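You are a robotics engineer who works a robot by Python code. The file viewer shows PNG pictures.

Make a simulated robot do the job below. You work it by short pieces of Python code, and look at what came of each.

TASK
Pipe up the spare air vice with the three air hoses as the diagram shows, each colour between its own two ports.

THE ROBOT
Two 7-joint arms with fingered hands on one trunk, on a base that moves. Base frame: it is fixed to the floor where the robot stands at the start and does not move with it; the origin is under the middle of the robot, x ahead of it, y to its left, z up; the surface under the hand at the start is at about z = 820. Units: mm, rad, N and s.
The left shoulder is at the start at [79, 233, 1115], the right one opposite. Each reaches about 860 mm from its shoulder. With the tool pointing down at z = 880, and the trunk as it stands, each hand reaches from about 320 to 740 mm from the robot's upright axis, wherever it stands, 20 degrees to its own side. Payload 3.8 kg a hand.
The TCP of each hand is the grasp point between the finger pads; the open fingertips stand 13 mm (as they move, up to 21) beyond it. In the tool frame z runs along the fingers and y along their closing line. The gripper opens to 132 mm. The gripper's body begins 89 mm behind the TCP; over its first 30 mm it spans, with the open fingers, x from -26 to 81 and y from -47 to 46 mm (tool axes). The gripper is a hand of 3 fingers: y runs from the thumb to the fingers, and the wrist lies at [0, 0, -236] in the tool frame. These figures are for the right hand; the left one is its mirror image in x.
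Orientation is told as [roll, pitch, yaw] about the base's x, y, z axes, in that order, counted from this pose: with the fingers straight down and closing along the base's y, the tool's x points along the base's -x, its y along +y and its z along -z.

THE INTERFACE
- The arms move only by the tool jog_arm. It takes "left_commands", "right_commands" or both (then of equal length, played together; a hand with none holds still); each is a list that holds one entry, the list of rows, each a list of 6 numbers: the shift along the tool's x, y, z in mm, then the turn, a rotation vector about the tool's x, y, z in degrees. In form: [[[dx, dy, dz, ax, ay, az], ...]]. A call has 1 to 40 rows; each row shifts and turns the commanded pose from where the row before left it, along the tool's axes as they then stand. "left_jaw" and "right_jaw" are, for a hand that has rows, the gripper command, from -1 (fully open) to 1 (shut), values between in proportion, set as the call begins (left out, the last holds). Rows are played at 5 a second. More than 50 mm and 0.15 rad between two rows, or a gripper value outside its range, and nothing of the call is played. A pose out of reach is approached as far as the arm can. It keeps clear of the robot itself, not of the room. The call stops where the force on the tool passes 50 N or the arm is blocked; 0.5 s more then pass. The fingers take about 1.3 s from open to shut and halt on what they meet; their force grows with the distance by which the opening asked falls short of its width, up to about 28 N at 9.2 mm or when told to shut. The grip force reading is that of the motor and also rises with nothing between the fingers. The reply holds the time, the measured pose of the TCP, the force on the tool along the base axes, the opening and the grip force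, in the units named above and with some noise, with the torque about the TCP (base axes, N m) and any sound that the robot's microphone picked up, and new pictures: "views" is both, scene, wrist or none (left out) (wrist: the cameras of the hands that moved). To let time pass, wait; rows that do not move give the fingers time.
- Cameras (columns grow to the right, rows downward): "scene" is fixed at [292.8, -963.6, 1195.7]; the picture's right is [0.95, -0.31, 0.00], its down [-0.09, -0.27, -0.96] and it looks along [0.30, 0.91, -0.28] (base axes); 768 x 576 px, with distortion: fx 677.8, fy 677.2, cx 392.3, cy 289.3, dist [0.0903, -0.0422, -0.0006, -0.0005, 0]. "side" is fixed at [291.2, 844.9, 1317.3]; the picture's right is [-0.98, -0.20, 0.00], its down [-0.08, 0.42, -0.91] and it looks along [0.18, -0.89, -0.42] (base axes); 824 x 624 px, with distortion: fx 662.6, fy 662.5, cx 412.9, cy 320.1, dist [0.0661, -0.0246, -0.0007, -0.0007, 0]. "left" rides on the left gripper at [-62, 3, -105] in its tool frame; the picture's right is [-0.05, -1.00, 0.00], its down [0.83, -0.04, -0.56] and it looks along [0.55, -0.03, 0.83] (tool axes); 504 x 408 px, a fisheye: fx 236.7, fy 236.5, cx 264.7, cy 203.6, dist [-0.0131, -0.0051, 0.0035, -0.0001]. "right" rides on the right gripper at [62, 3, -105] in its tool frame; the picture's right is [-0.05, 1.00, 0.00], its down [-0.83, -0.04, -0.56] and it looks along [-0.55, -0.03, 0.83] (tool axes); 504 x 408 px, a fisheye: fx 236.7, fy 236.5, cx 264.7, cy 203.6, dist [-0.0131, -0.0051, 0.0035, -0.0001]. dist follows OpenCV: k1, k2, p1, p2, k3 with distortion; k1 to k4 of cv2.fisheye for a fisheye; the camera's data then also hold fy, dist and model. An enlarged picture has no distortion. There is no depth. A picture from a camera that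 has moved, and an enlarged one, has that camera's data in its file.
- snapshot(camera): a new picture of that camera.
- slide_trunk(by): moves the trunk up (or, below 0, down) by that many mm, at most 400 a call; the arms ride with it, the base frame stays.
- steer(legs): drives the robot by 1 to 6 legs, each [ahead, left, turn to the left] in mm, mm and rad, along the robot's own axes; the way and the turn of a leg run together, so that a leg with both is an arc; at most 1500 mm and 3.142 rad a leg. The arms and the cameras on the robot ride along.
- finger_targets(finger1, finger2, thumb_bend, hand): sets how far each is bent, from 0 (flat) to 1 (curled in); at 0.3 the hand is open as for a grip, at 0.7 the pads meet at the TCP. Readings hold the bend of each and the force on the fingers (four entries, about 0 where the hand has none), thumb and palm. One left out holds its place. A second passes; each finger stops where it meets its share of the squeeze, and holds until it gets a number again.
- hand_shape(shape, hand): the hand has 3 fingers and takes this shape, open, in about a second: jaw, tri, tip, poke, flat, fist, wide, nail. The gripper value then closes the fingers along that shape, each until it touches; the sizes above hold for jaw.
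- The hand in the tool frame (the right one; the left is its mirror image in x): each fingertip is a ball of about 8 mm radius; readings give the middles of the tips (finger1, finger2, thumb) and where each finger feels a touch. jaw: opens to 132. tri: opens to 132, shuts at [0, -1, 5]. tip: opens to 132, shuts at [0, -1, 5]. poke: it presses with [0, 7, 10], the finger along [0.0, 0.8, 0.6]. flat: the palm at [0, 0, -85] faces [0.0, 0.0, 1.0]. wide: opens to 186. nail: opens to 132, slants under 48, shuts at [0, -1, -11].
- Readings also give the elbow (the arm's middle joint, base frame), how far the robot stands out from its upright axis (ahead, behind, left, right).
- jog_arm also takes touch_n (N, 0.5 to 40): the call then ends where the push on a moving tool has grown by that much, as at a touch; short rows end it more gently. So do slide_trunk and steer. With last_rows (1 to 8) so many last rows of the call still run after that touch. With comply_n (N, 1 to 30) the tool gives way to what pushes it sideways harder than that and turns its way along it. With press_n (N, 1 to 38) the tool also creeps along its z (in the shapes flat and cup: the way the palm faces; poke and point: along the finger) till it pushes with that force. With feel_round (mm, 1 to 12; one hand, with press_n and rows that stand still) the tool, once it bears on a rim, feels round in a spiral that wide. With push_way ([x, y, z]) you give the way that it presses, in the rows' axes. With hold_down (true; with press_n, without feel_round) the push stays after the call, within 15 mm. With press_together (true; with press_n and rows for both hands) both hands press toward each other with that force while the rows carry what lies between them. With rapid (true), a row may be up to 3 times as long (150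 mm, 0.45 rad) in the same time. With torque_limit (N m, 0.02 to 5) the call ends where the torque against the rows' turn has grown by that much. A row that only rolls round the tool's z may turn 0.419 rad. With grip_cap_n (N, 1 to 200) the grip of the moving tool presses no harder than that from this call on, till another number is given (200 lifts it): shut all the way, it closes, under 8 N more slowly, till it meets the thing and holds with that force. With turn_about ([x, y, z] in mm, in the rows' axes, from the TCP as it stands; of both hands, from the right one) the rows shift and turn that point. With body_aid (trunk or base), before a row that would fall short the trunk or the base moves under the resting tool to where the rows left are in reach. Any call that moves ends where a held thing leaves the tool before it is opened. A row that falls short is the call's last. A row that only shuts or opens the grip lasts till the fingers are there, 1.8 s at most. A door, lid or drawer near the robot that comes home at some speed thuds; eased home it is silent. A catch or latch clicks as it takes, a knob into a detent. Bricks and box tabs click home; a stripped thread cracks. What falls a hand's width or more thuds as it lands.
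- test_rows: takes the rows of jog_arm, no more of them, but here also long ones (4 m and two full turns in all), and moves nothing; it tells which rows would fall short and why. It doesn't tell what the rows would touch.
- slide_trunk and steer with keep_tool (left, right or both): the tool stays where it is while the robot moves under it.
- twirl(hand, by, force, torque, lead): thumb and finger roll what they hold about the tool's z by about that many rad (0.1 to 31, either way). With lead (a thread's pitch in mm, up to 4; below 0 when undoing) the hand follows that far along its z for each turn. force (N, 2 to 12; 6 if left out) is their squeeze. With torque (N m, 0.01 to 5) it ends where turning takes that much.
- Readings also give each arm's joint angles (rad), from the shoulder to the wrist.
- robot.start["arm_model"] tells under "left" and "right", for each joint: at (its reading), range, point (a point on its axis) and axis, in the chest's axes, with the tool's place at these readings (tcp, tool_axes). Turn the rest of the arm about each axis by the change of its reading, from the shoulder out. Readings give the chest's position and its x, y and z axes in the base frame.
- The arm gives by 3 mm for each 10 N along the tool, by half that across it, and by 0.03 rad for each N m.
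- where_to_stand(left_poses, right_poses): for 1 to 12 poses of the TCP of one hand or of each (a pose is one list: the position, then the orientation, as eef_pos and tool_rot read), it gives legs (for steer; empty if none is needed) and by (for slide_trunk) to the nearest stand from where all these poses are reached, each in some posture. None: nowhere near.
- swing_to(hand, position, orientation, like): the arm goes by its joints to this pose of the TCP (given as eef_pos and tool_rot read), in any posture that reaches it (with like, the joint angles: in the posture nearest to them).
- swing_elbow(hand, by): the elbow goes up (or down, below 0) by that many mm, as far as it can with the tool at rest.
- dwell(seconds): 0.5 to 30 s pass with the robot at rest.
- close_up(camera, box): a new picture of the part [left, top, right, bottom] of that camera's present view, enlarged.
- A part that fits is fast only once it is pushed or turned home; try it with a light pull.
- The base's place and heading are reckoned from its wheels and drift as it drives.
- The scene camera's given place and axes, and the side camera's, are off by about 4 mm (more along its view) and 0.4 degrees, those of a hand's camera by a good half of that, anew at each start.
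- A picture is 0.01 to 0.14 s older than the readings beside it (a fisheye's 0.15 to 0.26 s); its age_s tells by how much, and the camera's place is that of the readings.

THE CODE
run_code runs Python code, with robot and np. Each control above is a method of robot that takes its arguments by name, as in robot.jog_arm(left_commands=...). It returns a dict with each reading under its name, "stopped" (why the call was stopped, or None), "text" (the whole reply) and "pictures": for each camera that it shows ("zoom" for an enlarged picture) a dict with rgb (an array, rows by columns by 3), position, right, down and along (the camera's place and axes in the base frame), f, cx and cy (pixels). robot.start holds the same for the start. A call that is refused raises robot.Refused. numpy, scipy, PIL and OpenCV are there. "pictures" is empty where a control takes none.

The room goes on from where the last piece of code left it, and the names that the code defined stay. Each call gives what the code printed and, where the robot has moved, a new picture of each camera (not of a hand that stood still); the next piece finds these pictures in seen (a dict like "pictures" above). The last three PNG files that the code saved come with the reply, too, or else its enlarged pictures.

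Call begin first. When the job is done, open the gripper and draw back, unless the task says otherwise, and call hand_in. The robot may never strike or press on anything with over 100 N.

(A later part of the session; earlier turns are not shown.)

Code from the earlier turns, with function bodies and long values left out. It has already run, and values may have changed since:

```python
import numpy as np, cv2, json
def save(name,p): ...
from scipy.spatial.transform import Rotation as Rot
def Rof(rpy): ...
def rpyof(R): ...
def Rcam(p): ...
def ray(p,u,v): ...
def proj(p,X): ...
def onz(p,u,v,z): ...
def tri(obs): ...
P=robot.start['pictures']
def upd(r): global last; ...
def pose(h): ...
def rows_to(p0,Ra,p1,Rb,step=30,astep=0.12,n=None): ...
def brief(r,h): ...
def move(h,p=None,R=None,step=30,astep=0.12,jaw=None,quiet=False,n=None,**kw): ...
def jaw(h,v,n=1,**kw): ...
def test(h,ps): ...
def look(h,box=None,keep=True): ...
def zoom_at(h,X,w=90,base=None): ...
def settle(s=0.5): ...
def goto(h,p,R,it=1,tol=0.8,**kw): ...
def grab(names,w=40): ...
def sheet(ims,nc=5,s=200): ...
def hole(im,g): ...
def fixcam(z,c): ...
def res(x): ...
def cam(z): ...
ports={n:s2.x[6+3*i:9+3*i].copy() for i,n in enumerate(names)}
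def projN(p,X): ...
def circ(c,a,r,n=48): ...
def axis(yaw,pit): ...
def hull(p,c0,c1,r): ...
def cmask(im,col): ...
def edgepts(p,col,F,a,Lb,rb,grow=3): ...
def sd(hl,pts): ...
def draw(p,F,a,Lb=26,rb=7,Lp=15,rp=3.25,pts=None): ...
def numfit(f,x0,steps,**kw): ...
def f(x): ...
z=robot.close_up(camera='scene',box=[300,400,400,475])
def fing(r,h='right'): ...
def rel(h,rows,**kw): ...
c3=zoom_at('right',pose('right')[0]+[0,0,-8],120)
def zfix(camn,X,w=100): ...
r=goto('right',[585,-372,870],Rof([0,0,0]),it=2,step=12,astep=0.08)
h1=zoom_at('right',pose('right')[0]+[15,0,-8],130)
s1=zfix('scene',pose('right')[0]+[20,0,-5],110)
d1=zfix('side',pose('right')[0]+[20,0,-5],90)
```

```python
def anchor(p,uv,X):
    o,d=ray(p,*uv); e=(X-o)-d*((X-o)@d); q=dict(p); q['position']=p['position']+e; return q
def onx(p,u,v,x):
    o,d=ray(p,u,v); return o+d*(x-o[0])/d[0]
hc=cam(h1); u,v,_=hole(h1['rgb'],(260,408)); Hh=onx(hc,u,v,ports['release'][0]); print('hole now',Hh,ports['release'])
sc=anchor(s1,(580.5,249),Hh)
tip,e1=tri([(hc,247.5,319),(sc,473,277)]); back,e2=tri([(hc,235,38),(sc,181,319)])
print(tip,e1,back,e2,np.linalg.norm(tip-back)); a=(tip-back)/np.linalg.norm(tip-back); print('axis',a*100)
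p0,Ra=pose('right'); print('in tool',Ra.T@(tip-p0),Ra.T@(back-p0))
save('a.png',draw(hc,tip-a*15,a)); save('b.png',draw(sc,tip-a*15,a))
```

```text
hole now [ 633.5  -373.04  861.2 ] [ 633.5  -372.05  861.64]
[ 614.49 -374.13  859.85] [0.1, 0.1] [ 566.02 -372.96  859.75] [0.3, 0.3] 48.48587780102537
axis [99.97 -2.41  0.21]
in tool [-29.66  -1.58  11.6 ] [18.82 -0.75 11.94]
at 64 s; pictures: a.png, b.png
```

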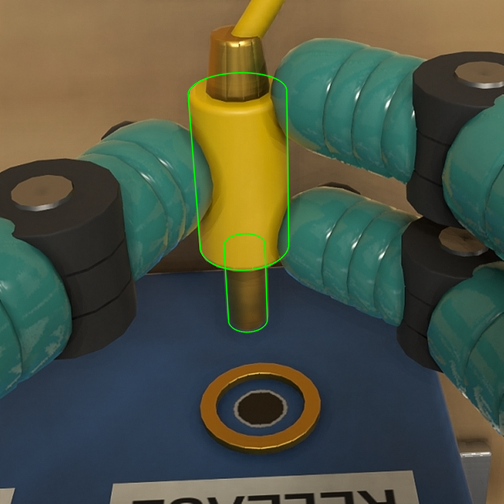

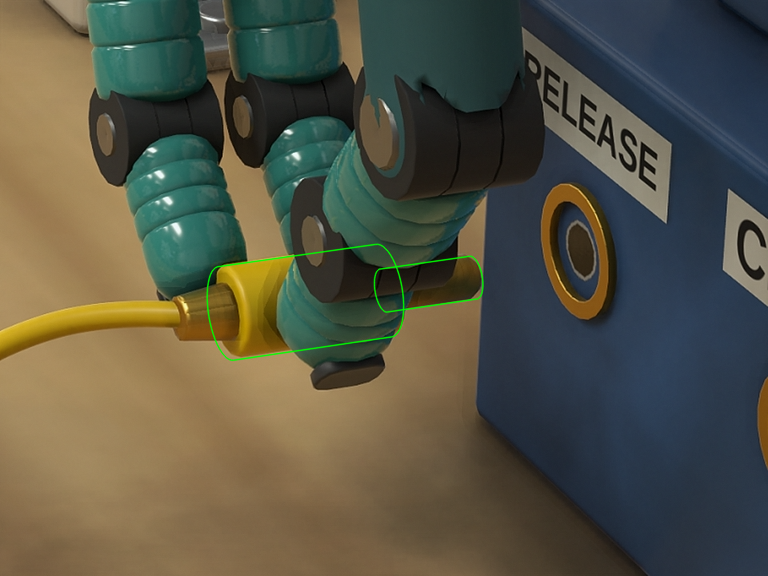

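```python
tipT=Ra.T@(tip-p0)
Rn=Rot.from_rotvec([0,0,0.02]).as_matrix()@Ra
pn=Hh+[-4,0,0]-Rn@tipT
r=goto('right',pn,Rn,it=2,tol=0.5,step=5)
h1=zoom_at('right',pose('right')[0]+[15,0,-8],130); 
s1=zfix('scene',pose('right')[0]+[20,0,-5],80)
p0,Ra=pose('right'); hc=cam(h1); tp=p0+Ra@tipT
print(tp,projN(hc,[tp]),projN(hc,[Hh]))
save('a.png',h1); save('b.png',s1)
```

```text
right t 67.8 pos [601.0, -370.8, 873.9] rot [0.005, 0.007, 0.013] F [-0.1, -0.6, -1.4] open 9.7 gf 11.8 stop None
[ 630.59 -371.94  862.09] [[259.68 309.22]] [[253.91 319.69]]
at 68 s; pictures: scene, right, side, a.png, b.png
```

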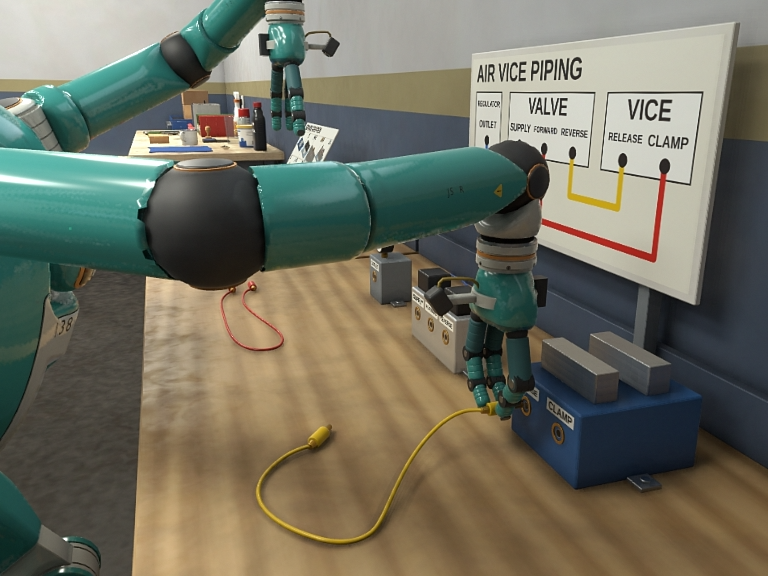

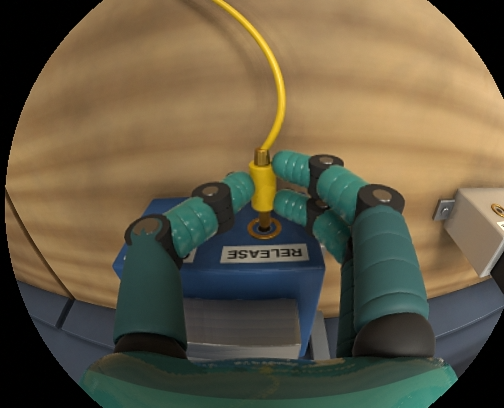

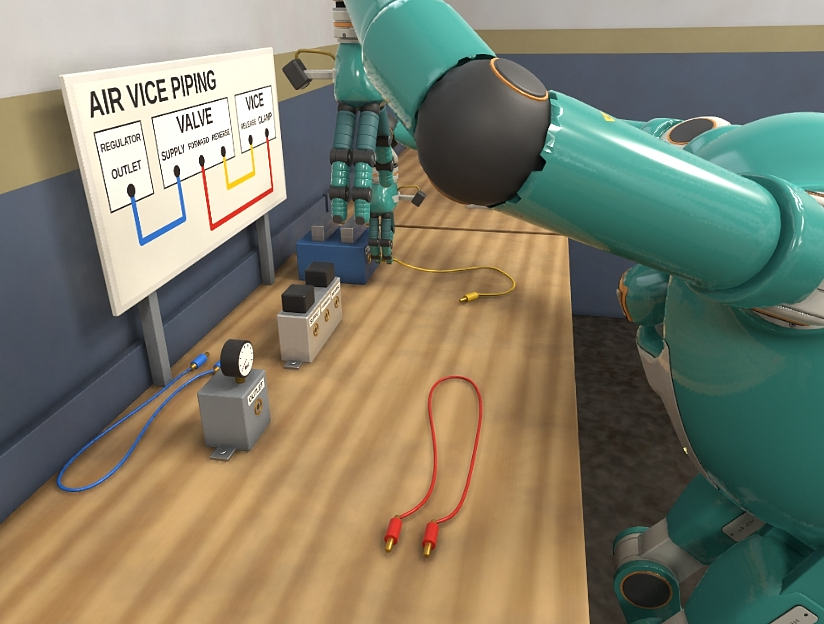

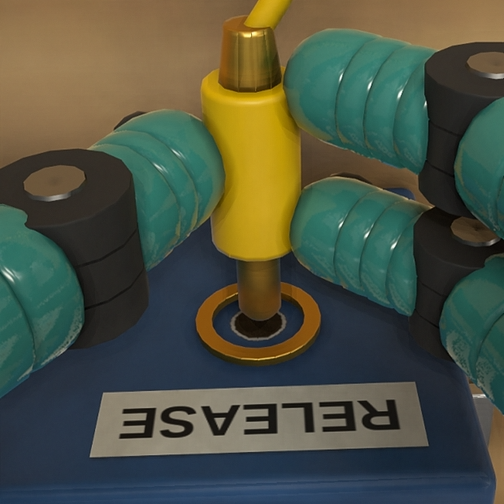

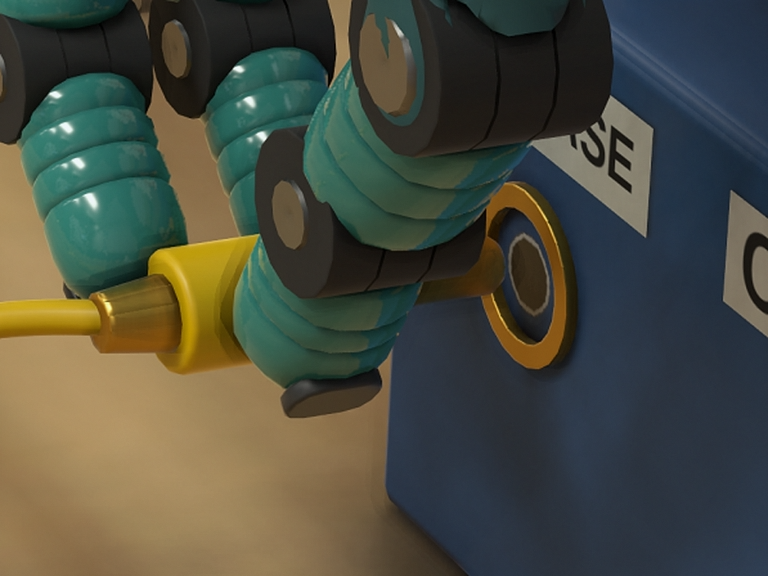

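```python
def offset(hz,huv,tipT,sz,suv_h,suv_t,xp):
    hc=cam(hz); Hh=onx(hc,*huv,xp); sc=anchor(sz,suv_h,Hh)
    uvt=projN(hc,[hz['tcp']+hz['R']@tipT])[0]
    tip,e=tri([(hc,*uvt),(sc,*suv_t)]); print('hole-tip',Hh-tip,e,'tip in tool',hz['R'].T@(tip-hz['tcp'])); return Hh-tip
d=offset(h1,(258.5,325),tipT,s1,(529,274),(492,264),633.5)
def wrel(h,ds,**kw):
    R=pose(h)[1]; return rel(h,[R.T@np.array(q,float) for q in ds],**kw)
r=wrel('right',[[0,d[1],d[2]],[0,0,0],[0,0,0]]); brief(r,'right')
s1=zfix('scene',pose('right')[0]+[20,0,-5],80); save('a.png',s1)
r=wrel('right',[[1,0,0]]*12,touch_n=4); brief(r,'right'); fing(r)
h1=zoom_at('right',pose('right')[0]+[15,0,-8],130); 
s1=zfix('scene',pose('right')[0]+[20,0,-5],80); save('b.png',h1); save('c.png',s1)
```

```text
hole-tip [ 4.61 -0.38 -1.71] [0.1, 0.1] tip in tool [-27.94  -1.49   9.32]
right t 68.5 pos [599.7, -372.0, 872.9] rot [0.005, 0.007, 0.013] F [-0.2, -1.2, -0.9] open 9.8 gf 11.9 stop None
right t 71.5 pos [609.2, -371.2, 872.0] rot [0.001, -0.002, 0.013] F [-2.0, -0.3, -0.1] open 9.9 gf 11.7 stop stopped in row 12 (right hand): the force on the tool changed by as much as was asked; the commanded pose now lies on the row's line, as far along as the tool got
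  tips [[12.3, 11.8, 4.8], [-12.0, 12.0, 5.6], [-0.2, -13.7, 3.9]] ff [4.8, 4.6, 0.2, 0.1, 9.7, 0.1] open 9.9 gf 11.7 meanF None sound: []
at 72 s; pictures: scene, right, side, a.png, b.png, c.png
```

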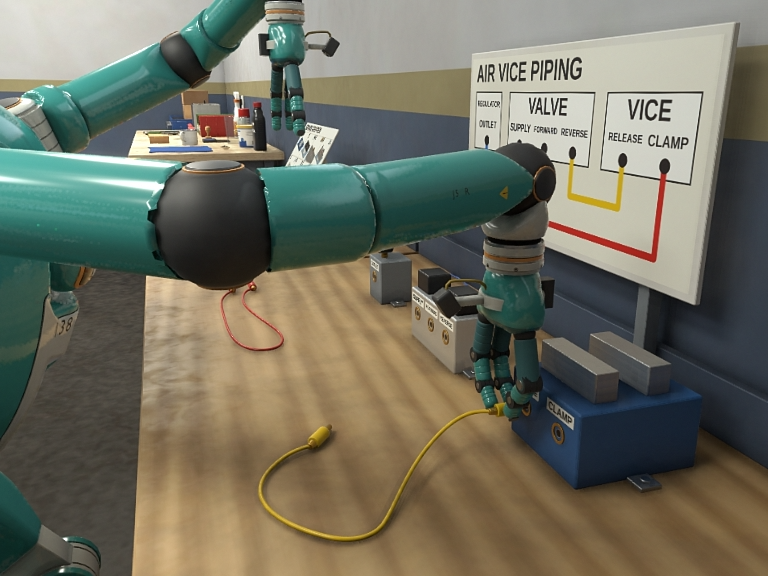

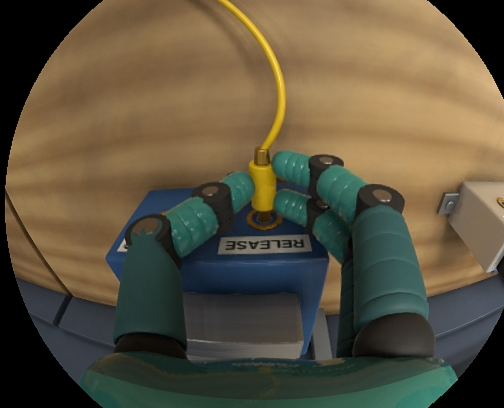

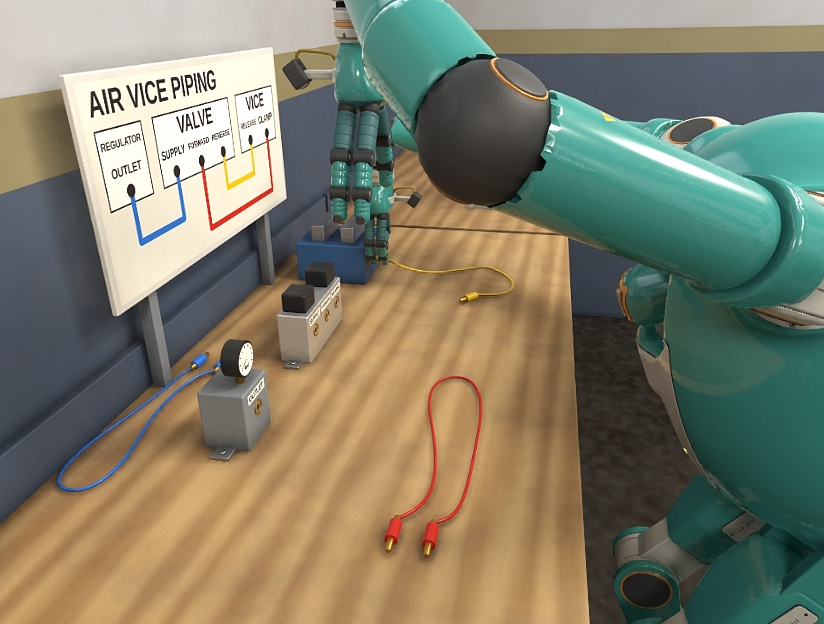

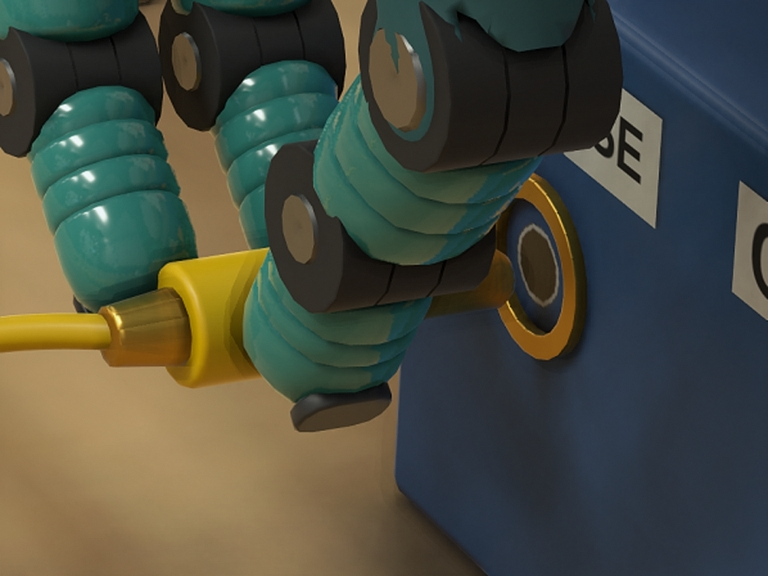

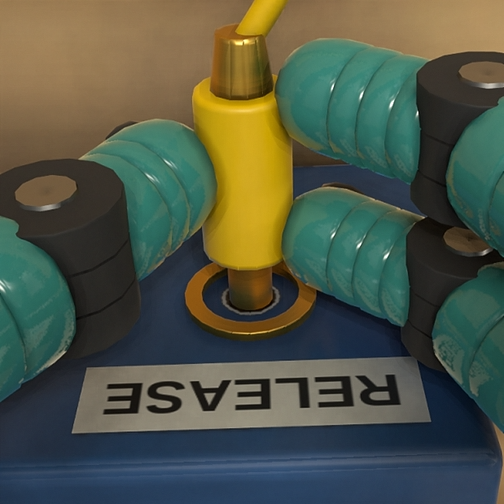

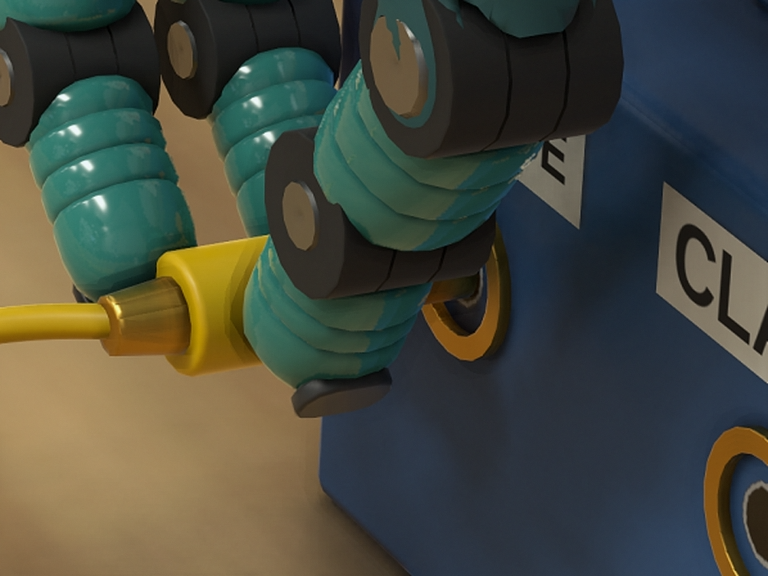

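```python
def st(r,h='right'):
    snd=[l for l in r['text'].split('\n') if any(w in l.lower() for w in('sound','heard','click','microphone'))]
    print(r[h+'_eef_pos'],r[h+'_tool_rot'],'F',r.get(h+'_mean force') or r[h+'_ft_force'],'ff',r[h+'_finger forces'],'op',r[h+'_opening'],'touch',r.get(h+'_touch'),snd,r['stopped'] or '')
for i in range(8):
    r=wrel('right',[[1,0,0]]+[[0,0,0]]*3); st(r)
    if r['right_mean force'][0]<-12: break
h1=zoom_at('right',pose('right')[0]+[15,0,-8],130); 
s1=zfix('scene',pose('right')[0]+[20,0,-5],80); save('a.png',h1); save('b.png',s1)
d1=zfix('side',pose('right')[0]+[20,0,-5],90); save('c.png',d1)
```

```text
[609.6, -371.7, 871.9] [0.002, 0.001, 0.013] F [-4.07, 0.68, 0.11] ff [4.6, 5.4, 0.0, 0.0, 9.5, 0.0] op 9.9 touch [[11.1, 7.1, 7.6], [-11.5, 6.6, 6.2], [0.1, -6.4, 5.6]] [] 
[610.1, -370.6, 873.0] [0.002, 0.001, 0.011] F [-5.05, 0.47, 0.76] ff [4.7, 5.3, 0.0, 0.0, 9.6, 0.0] op 9.9 touch [[10.6, 7.2, 7.8], [-12.0, 7.2, 6.4], [-0.7, -6.6, 6.2]] [] 
[611.9, -372.7, 872.3] [0.002, -0.001, 0.013] F [-3.34, 0.65, 0.19] ff [4.6, 5.2, 0.1, 0.1, 9.5, 0.1] op 9.9 touch [[10.8, 6.2, 6.9], [-11.9, 7.2, 6.3], [0.6, -6.5, 6.3]] [] 
[612.5, -371.4, 872.8] [0.002, 0.001, 0.013] F [-3.96, 0.25, 0.46] ff [4.7, 4.9, 0.0, 0.1, 9.5, 0.0] op 9.9 touch [[11.1, 6.0, 7.6], [-11.4, 7.1, 5.4], [-0.5, -7.5, 5.5]] [] 
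[613.0, -371.4, 872.8] [0.002, 0.001, 0.013] F [-4.99, 0.36, 0.26] ff [4.8, 5.2, 0.0, 0.0, 9.5, 0.0] op 9.9 touch [[11.6, 5.7, 6.8], [-12.6, 7.5, 6.6], [0.2, -7.4, 5.9]] [] 
[614.7, -371.8, 872.5] [0.002, 0.003, 0.013] F [-5.68, 0.7, 0.2] ff [4.9, 5.3, 0.0, 0.1, 9.2, 0.0] op 9.9 touch [[11.0, 5.8, 7.1], [-12.2, 7.6, 6.9], [0.0, -7.1, 6.0]] [] 
[615.1, -371.9, 872.3] [0.002, 0.003, 0.014] F [-7.96, 0.4, 0.35] ff [4.8, 6.3, 0.0, 0.0, 9.1, 0.0] op 10.0 touch [[11.4, 5.7, 6.1], [-12.5, 7.2, 6.3], [0.2, -7.7, 5.8]] [] 
[615.0, -372.4, 872.8] [0.002, 0.003, 0.015] F [-10.17, 0.78, 0.78] ff [4.7, 8.0, 0.1, 0.0, 9.0, 0.0] op 10.0 touch [[11.2, 5.9, 6.4], [-12.6, 7.3, 6.1], [-1.0, -6.5, 5.6]] []
at 79 s; pictures: scene, right, side, a.png, b.png, c.png
```

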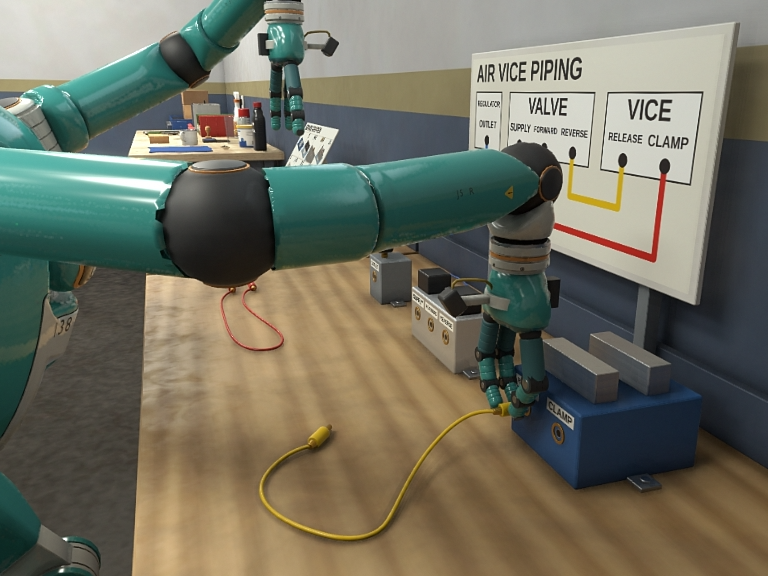

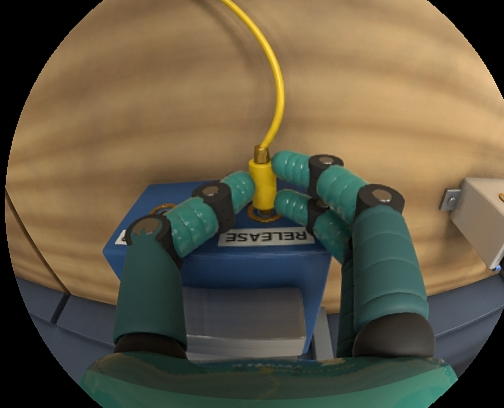

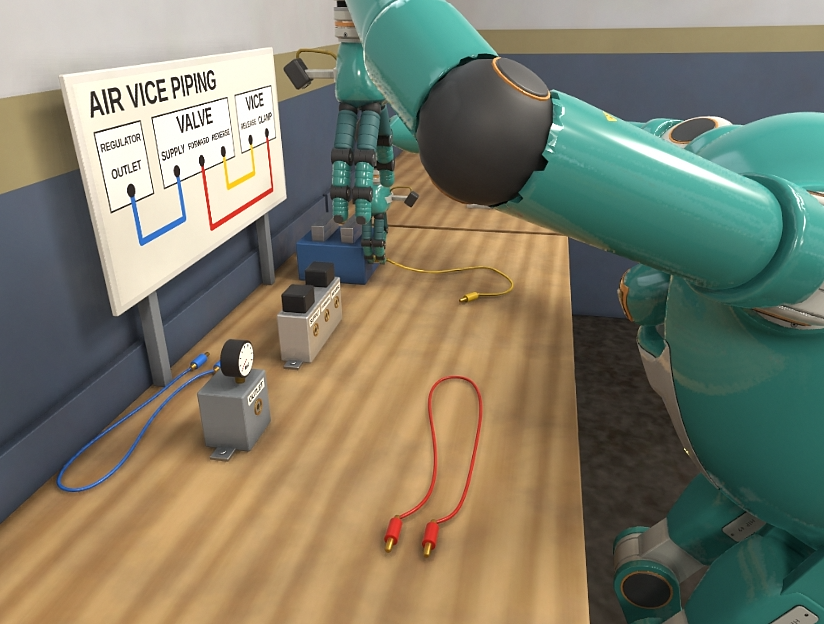

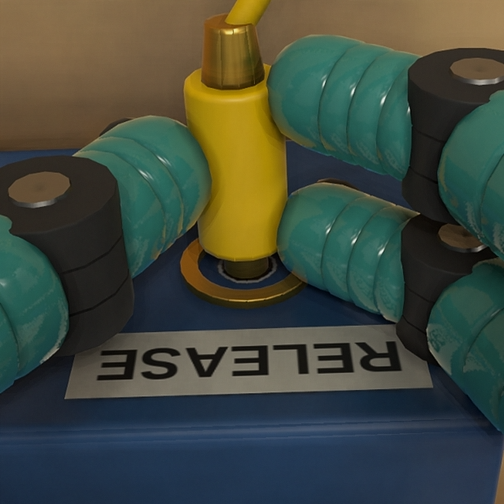

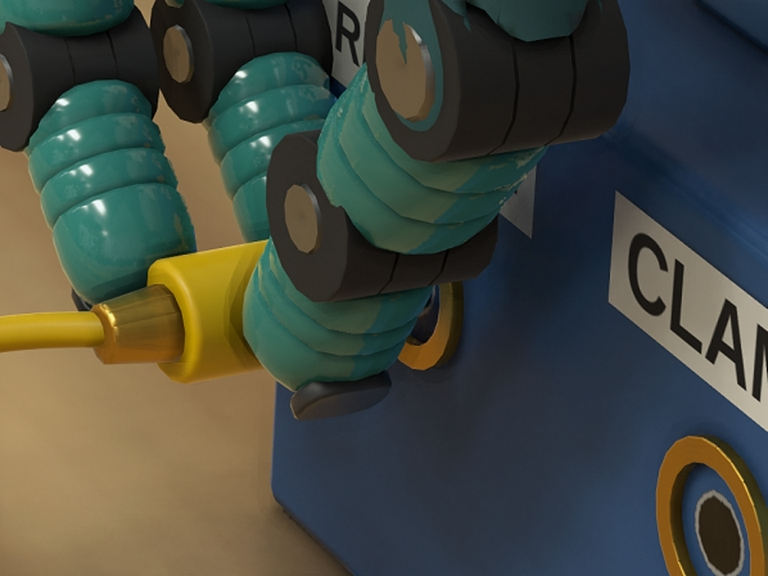

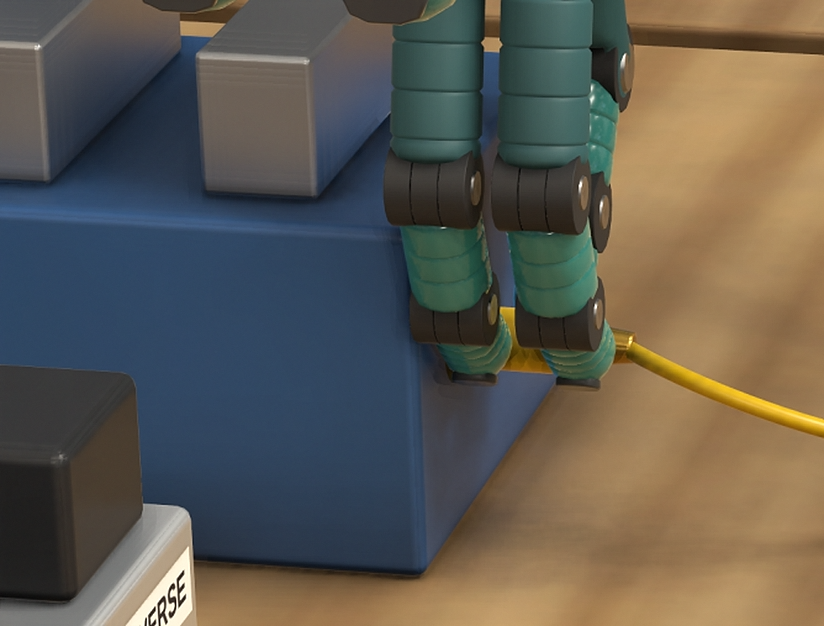

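```python
r=wrel('right',[[-2.5,0,0]]+[[0,0,0]]*3); st(r)
r=jaw('right',0.68,n=3); st(r)
r=wrel('right',[[-3.5,0,0]]*2+[[0,0,0]]*3); st(r)
h0=zoom_at('right',pose('right')[0]+[15,0,-8],130); s0=zfix('scene',pose('right')[0]+[20,0,-5],80)
r=jaw('right',1,n=4,grip_cap_n=12); st(r); print(r['right_fingertips'])
h1=zoom_at('right',pose('right')[0]+[15,0,-8],130); 
s1=zfix('scene',pose('right')[0]+[20,0,-5],80); save('a.png',np.hstack([h0['rgb'],h1['rgb']])); save('b.png',np.hstack([s0['rgb'],s1['rgb']]))
```

```text
[614.5, -372.4, 872.8] [0.001, 0.0, 0.015] F [-4.31, 1.02, 0.48] ff [4.9, 6.3, 0.1, 0.0, 8.8, 0.0] op 10.0 touch [[10.5, 6.3, 6.3], [-12.5, 7.0, 5.5], [0.7, -7.2, 7.0]] [] 
[615.1, -372.9, 872.9] [0.001, -0.001, 0.014] F [-2.24, -0.17, 0.29] ff [0.1, 1.9, 0.0, 0.0, 0.1, 0.1] op 19.9 touch [None, [-19.2, 34.6, -10.4], None] [] 
[608.7, -371.7, 874.2] [0.001, -0.001, 0.012] F [-0.04, 0.17, 0.32] ff [0.0, 0.0, 0.1, 0.0, 0.1, 0.0] op 21.1 touch None [] 
[608.6, -371.4, 874.2] [0.003, -0.001, 0.014] F [-0.29, 0.56, 0.2] ff [3.0, 4.7, 0.0, 0.0, 7.0, 0.1] op 7.8 touch [[8.1, 4.0, 7.4], [-11.8, 6.0, 7.3], [0.8, -6.8, 6.6]] [] 
[[12.3, 9.1, 4.4], [-11.5, 12.0, 5.2], [0.0, -13.1, 3.2]]
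at 84 s; pictures: scene, right, side, a.png, b.png
```

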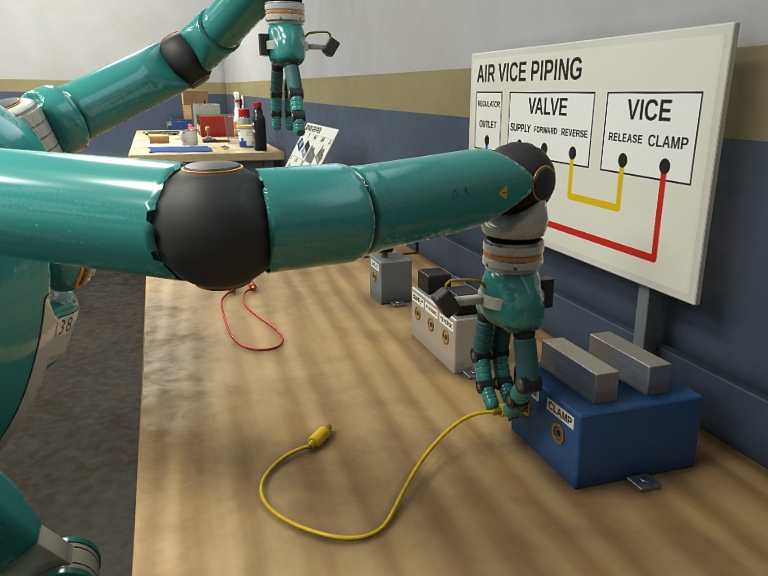

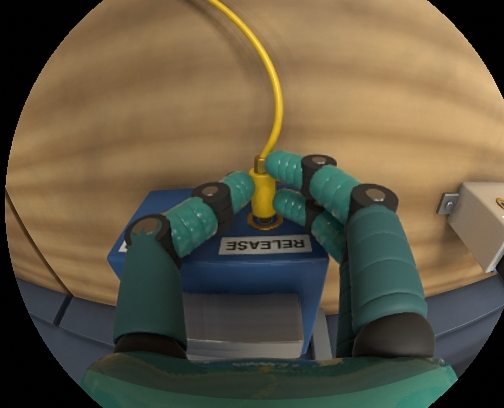

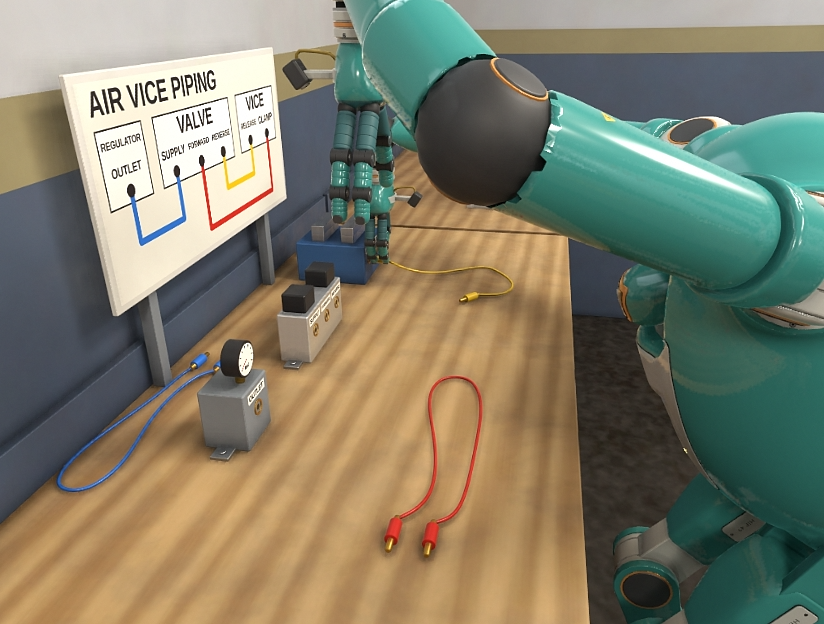

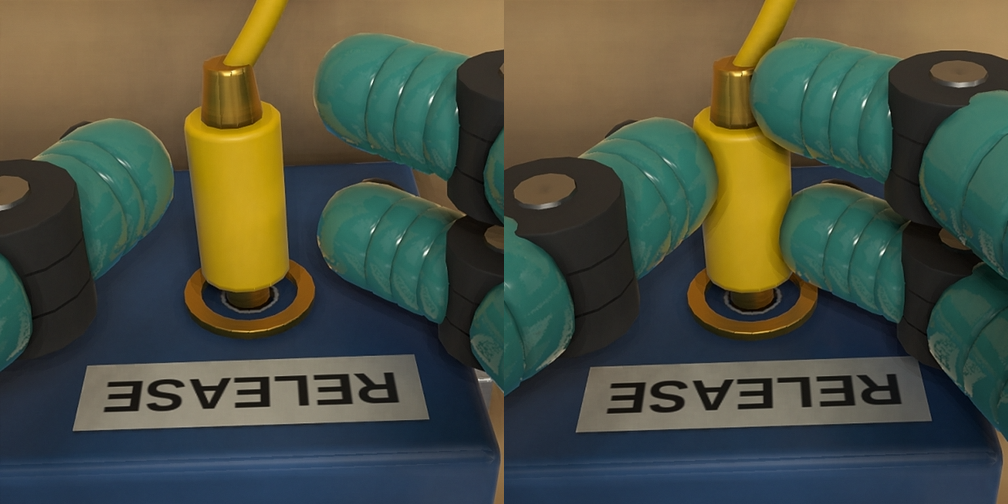

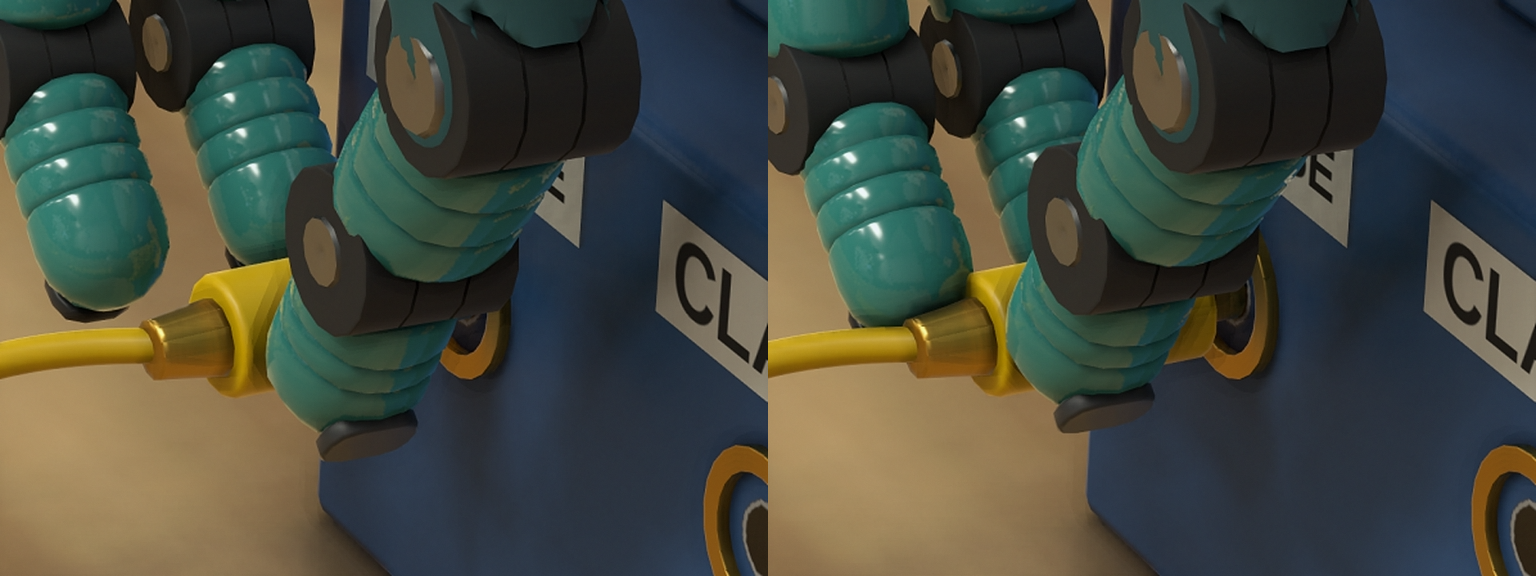

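```python
for i in range(12):
    r=wrel('right',[[1.2,0,0]]+[[0,0,0]]*3); st(r)
    if r['right_mean force'][0]<-12: break
h1=zoom_at('right',pose('right')[0]+[15,0,-8],130); 
s1=zfix('scene',pose('right')[0]+[20,0,-5],80); save('a.png',h1); save('b.png',s1)
```

```text
[608.7, -371.5, 873.9] [0.001, 0.001, 0.014] F [-2.43, 0.6, 1.54] ff [4.2, 6.3, 0.1, 0.0, 9.5, 0.1] op 7.2 touch [[8.4, 4.2, 7.0], [-11.7, 6.1, 7.1], [0.4, -7.1, 6.0]] [] 
[609.0, -371.4, 874.2] [0.002, 0.001, 0.011] F [-5.2, 1.14, 0.86] ff [4.9, 6.2, 0.0, 0.0, 9.4, 0.0] op 7.0 touch [[7.7, 5.2, 6.6], [-11.4, 5.9, 6.2], [0.0, -6.6, 5.8]] [] 
[609.1, -373.1, 871.9] [0.002, 0.003, 0.011] F [-7.9, 0.9, 1.01] ff [5.4, 6.2, 0.2, 0.0, 9.3, 0.0] op 6.9 touch [[8.1, 4.7, 7.9], [-11.7, 6.1, 7.1], [-0.2, -7.4, 6.3]] [] 
[609.6, -373.4, 872.0] [0.001, 0.006, 0.012] F [-9.64, 1.8, 1.45] ff [6.3, 6.4, 0.0, 0.0, 9.1, 0.1] op 6.9 touch [[8.1, 5.1, 7.1], [-12.4, 6.1, 7.6], [0.5, -6.1, 6.8]] [] 
[609.9, -371.1, 873.2] [0.003, 0.007, 0.013] F [-10.57, 1.59, 1.15] ff [7.0, 6.2, 0.0, 0.0, 9.4, 0.0] op 6.9 touch [[7.7, 4.8, 6.7], [-11.5, 6.1, 6.9], [0.7, -5.4, 6.7]] [] 
[611.6, -371.2, 872.5] [0.003, 0.008, 0.012] F [-12.6, 1.57, 1.63] ff [7.8, 6.1, 0.1, 0.0, 9.4, 0.1] op 6.9 touch [[7.6, 4.9, 7.3], [-12.1, 5.9, 7.4], [0.0, -5.2, 6.0]] []
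at 90 s; pictures: scene, side, a.png, b.png
```

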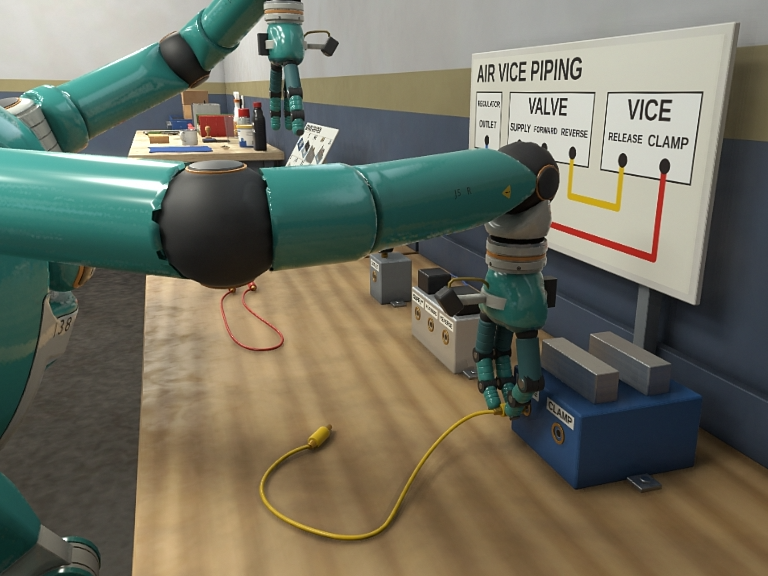

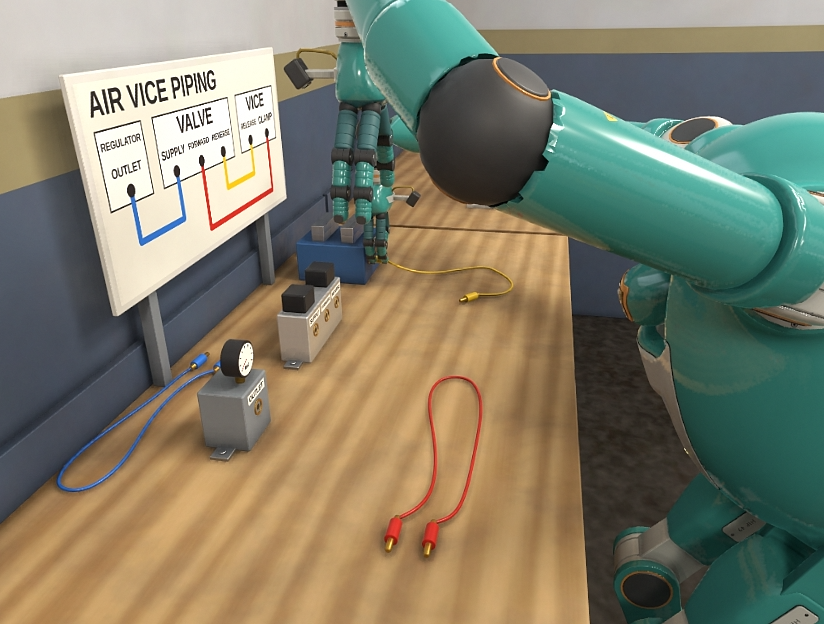

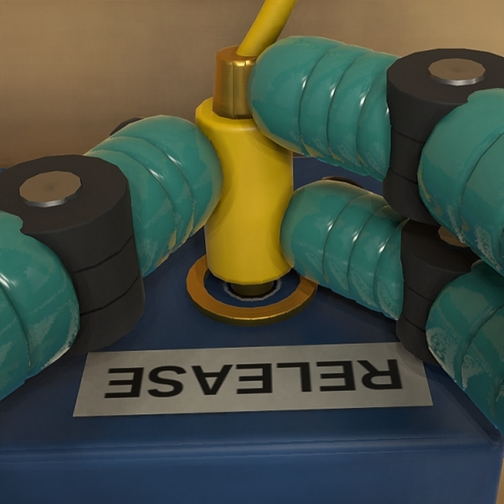

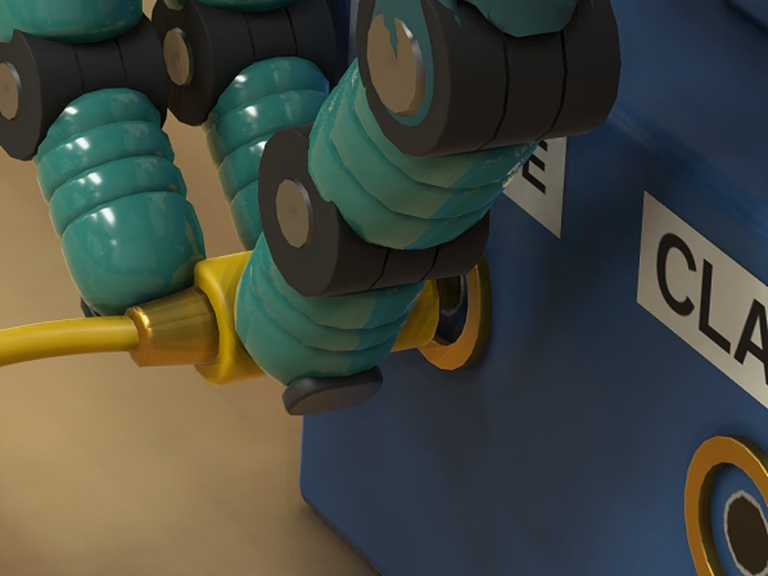

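```python
r=wrel('right',[[0,0.4,0.6]]+[[0,0,0]]*3); st(r)
for i in range(8):
    r=wrel('right',[[1.0,0,0]]+[[0,0,0]]*3); st(r)
    if r['right_mean force'][0]<-21 or 'click' in r['text']: break
print(r['text'][-400:])
h1=zoom_at('right',pose('right')[0]+[15,0,-8],130); 
s1=zfix('scene',pose('right')[0]+[20,0,-5],80); save('a.png',h1); save('b.png',s1)
```

```text
[611.9, -371.2, 872.6] [0.003, 0.008, 0.012] F [-13.06, 1.57, 1.53] ff [8.4, 6.1, 0.0, 0.0, 9.5, 0.0] op 6.9 touch [[8.2, 4.3, 7.1], [-11.9, 7.0, 6.6], [-0.5, -6.6, 6.1]] [] 
[612.2, -371.5, 873.8] [0.003, 0.009, 0.012] F [-15.03, 1.59, 1.93] ff [9.4, 6.2, 0.0, 0.0, 9.4, 0.0] op 6.9 touch [[8.6, 5.9, 6.6], [-12.1, 6.2, 8.0], [-0.5, -5.9, 6.0]] [] 
[614.2, -371.6, 873.9] [0.003, 0.006, 0.012] F [-12.29, 1.79, 1.78] ff [8.2, 6.9, 0.0, 0.0, 9.4, 0.0] op 7.0 touch [[7.8, 4.8, 7.0], [-12.3, 6.5, 7.3], [0.3, -5.4, 6.2]] ['heard: snap'] 
[614.7, -371.5, 873.9] [0.003, 0.006, 0.014] F [-12.85, 1.24, 1.77] ff [8.0, 7.9, 0.0, 0.1, 9.7, 0.0] op 7.0 touch [[7.6, 4.6, 7.0], [-12.7, 6.4, 7.1], [0.4, -5.9, 6.4]] [] 
[614.5, -371.3, 872.7] [0.002, 0.01, 0.017] F [-15.39, 1.18, 1.79] ff [8.1, 10.4, 0.1, 0.0, 9.7, 0.1] op 7.0 touch [[7.9, 5.1, 6.9], [-12.3, 6.7, 7.4], [-0.4, -6.2, 6.3]] [] 
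[614.7, -371.4, 872.7] [0.002, 0.01, 0.017] F [-16.36, 1.23, 1.8] ff [8.1, 11.4, 0.0, 0.1, 9.6, 0.0] op 7.0 touch [[7.8, 4.7, 7.0], [-11.5, 6.8, 7.1], [0.1, -6.0, 6.4]] [] 
[614.9, -371.5, 872.8] [0.002, 0.01, 0.022] F [-18.49, 1.87, 2.15] ff [8.5, 13.2, 0.0, 0.1, 9.5, 0.1] op 7.0 touch [[7.8, 5.1, 6.8], [-12.1, 7.1, 6.8], [0.2, -6.0, 6.2]] [] 
[614.9, -371.5, 872.8] [0.002, 0.01, 0.022] F [-18.67, 2.14, 1.63] ff [8.4, 13.2, 0.1, 0.0, 9.4, 0.0] op 7.0 touch [[8.6, 5.2, 7.6], [-11.5, 7.0, 6.6], [0.5, -5.7, 5.8]] [] 
[615.8, -371.3, 873.5] [0.002, 0.011, 0.022] F [-22.56, 1.87, 3.46] ff [9.5, 14.7, 0.1, 0.0, 9.9, 0.0] op 7.0 touch [[7.9, 5.0, 6.1], [-17.7, 30.2, -14.9], [0.2, -6.0, 5.9]] [] 
63, 1.138, -1.042, 1.108, 1.515, -1.63, -1.26]
right_elbow: [329.7, -439.3, 1095.1]
right joints allow a turn about the tool's z of: [4.189, -1.745]
trunk travel left (down, up): [-401.0, 81.0]
robot x, y, heading: [0.5, -1.5, -0.0]
stands out: [665.0, 280.0, 456.0, 506.0]
chest position: [31.2, 0.7, 1101.5]
chest axes: [[0.9163, -0.0002, -0.4004], [0.0001, 1.0, -0.0003], [0.4004, 0.0002, 0.9163]]
at 98 s; pictures: scene, right, side, a.png, b.png
```

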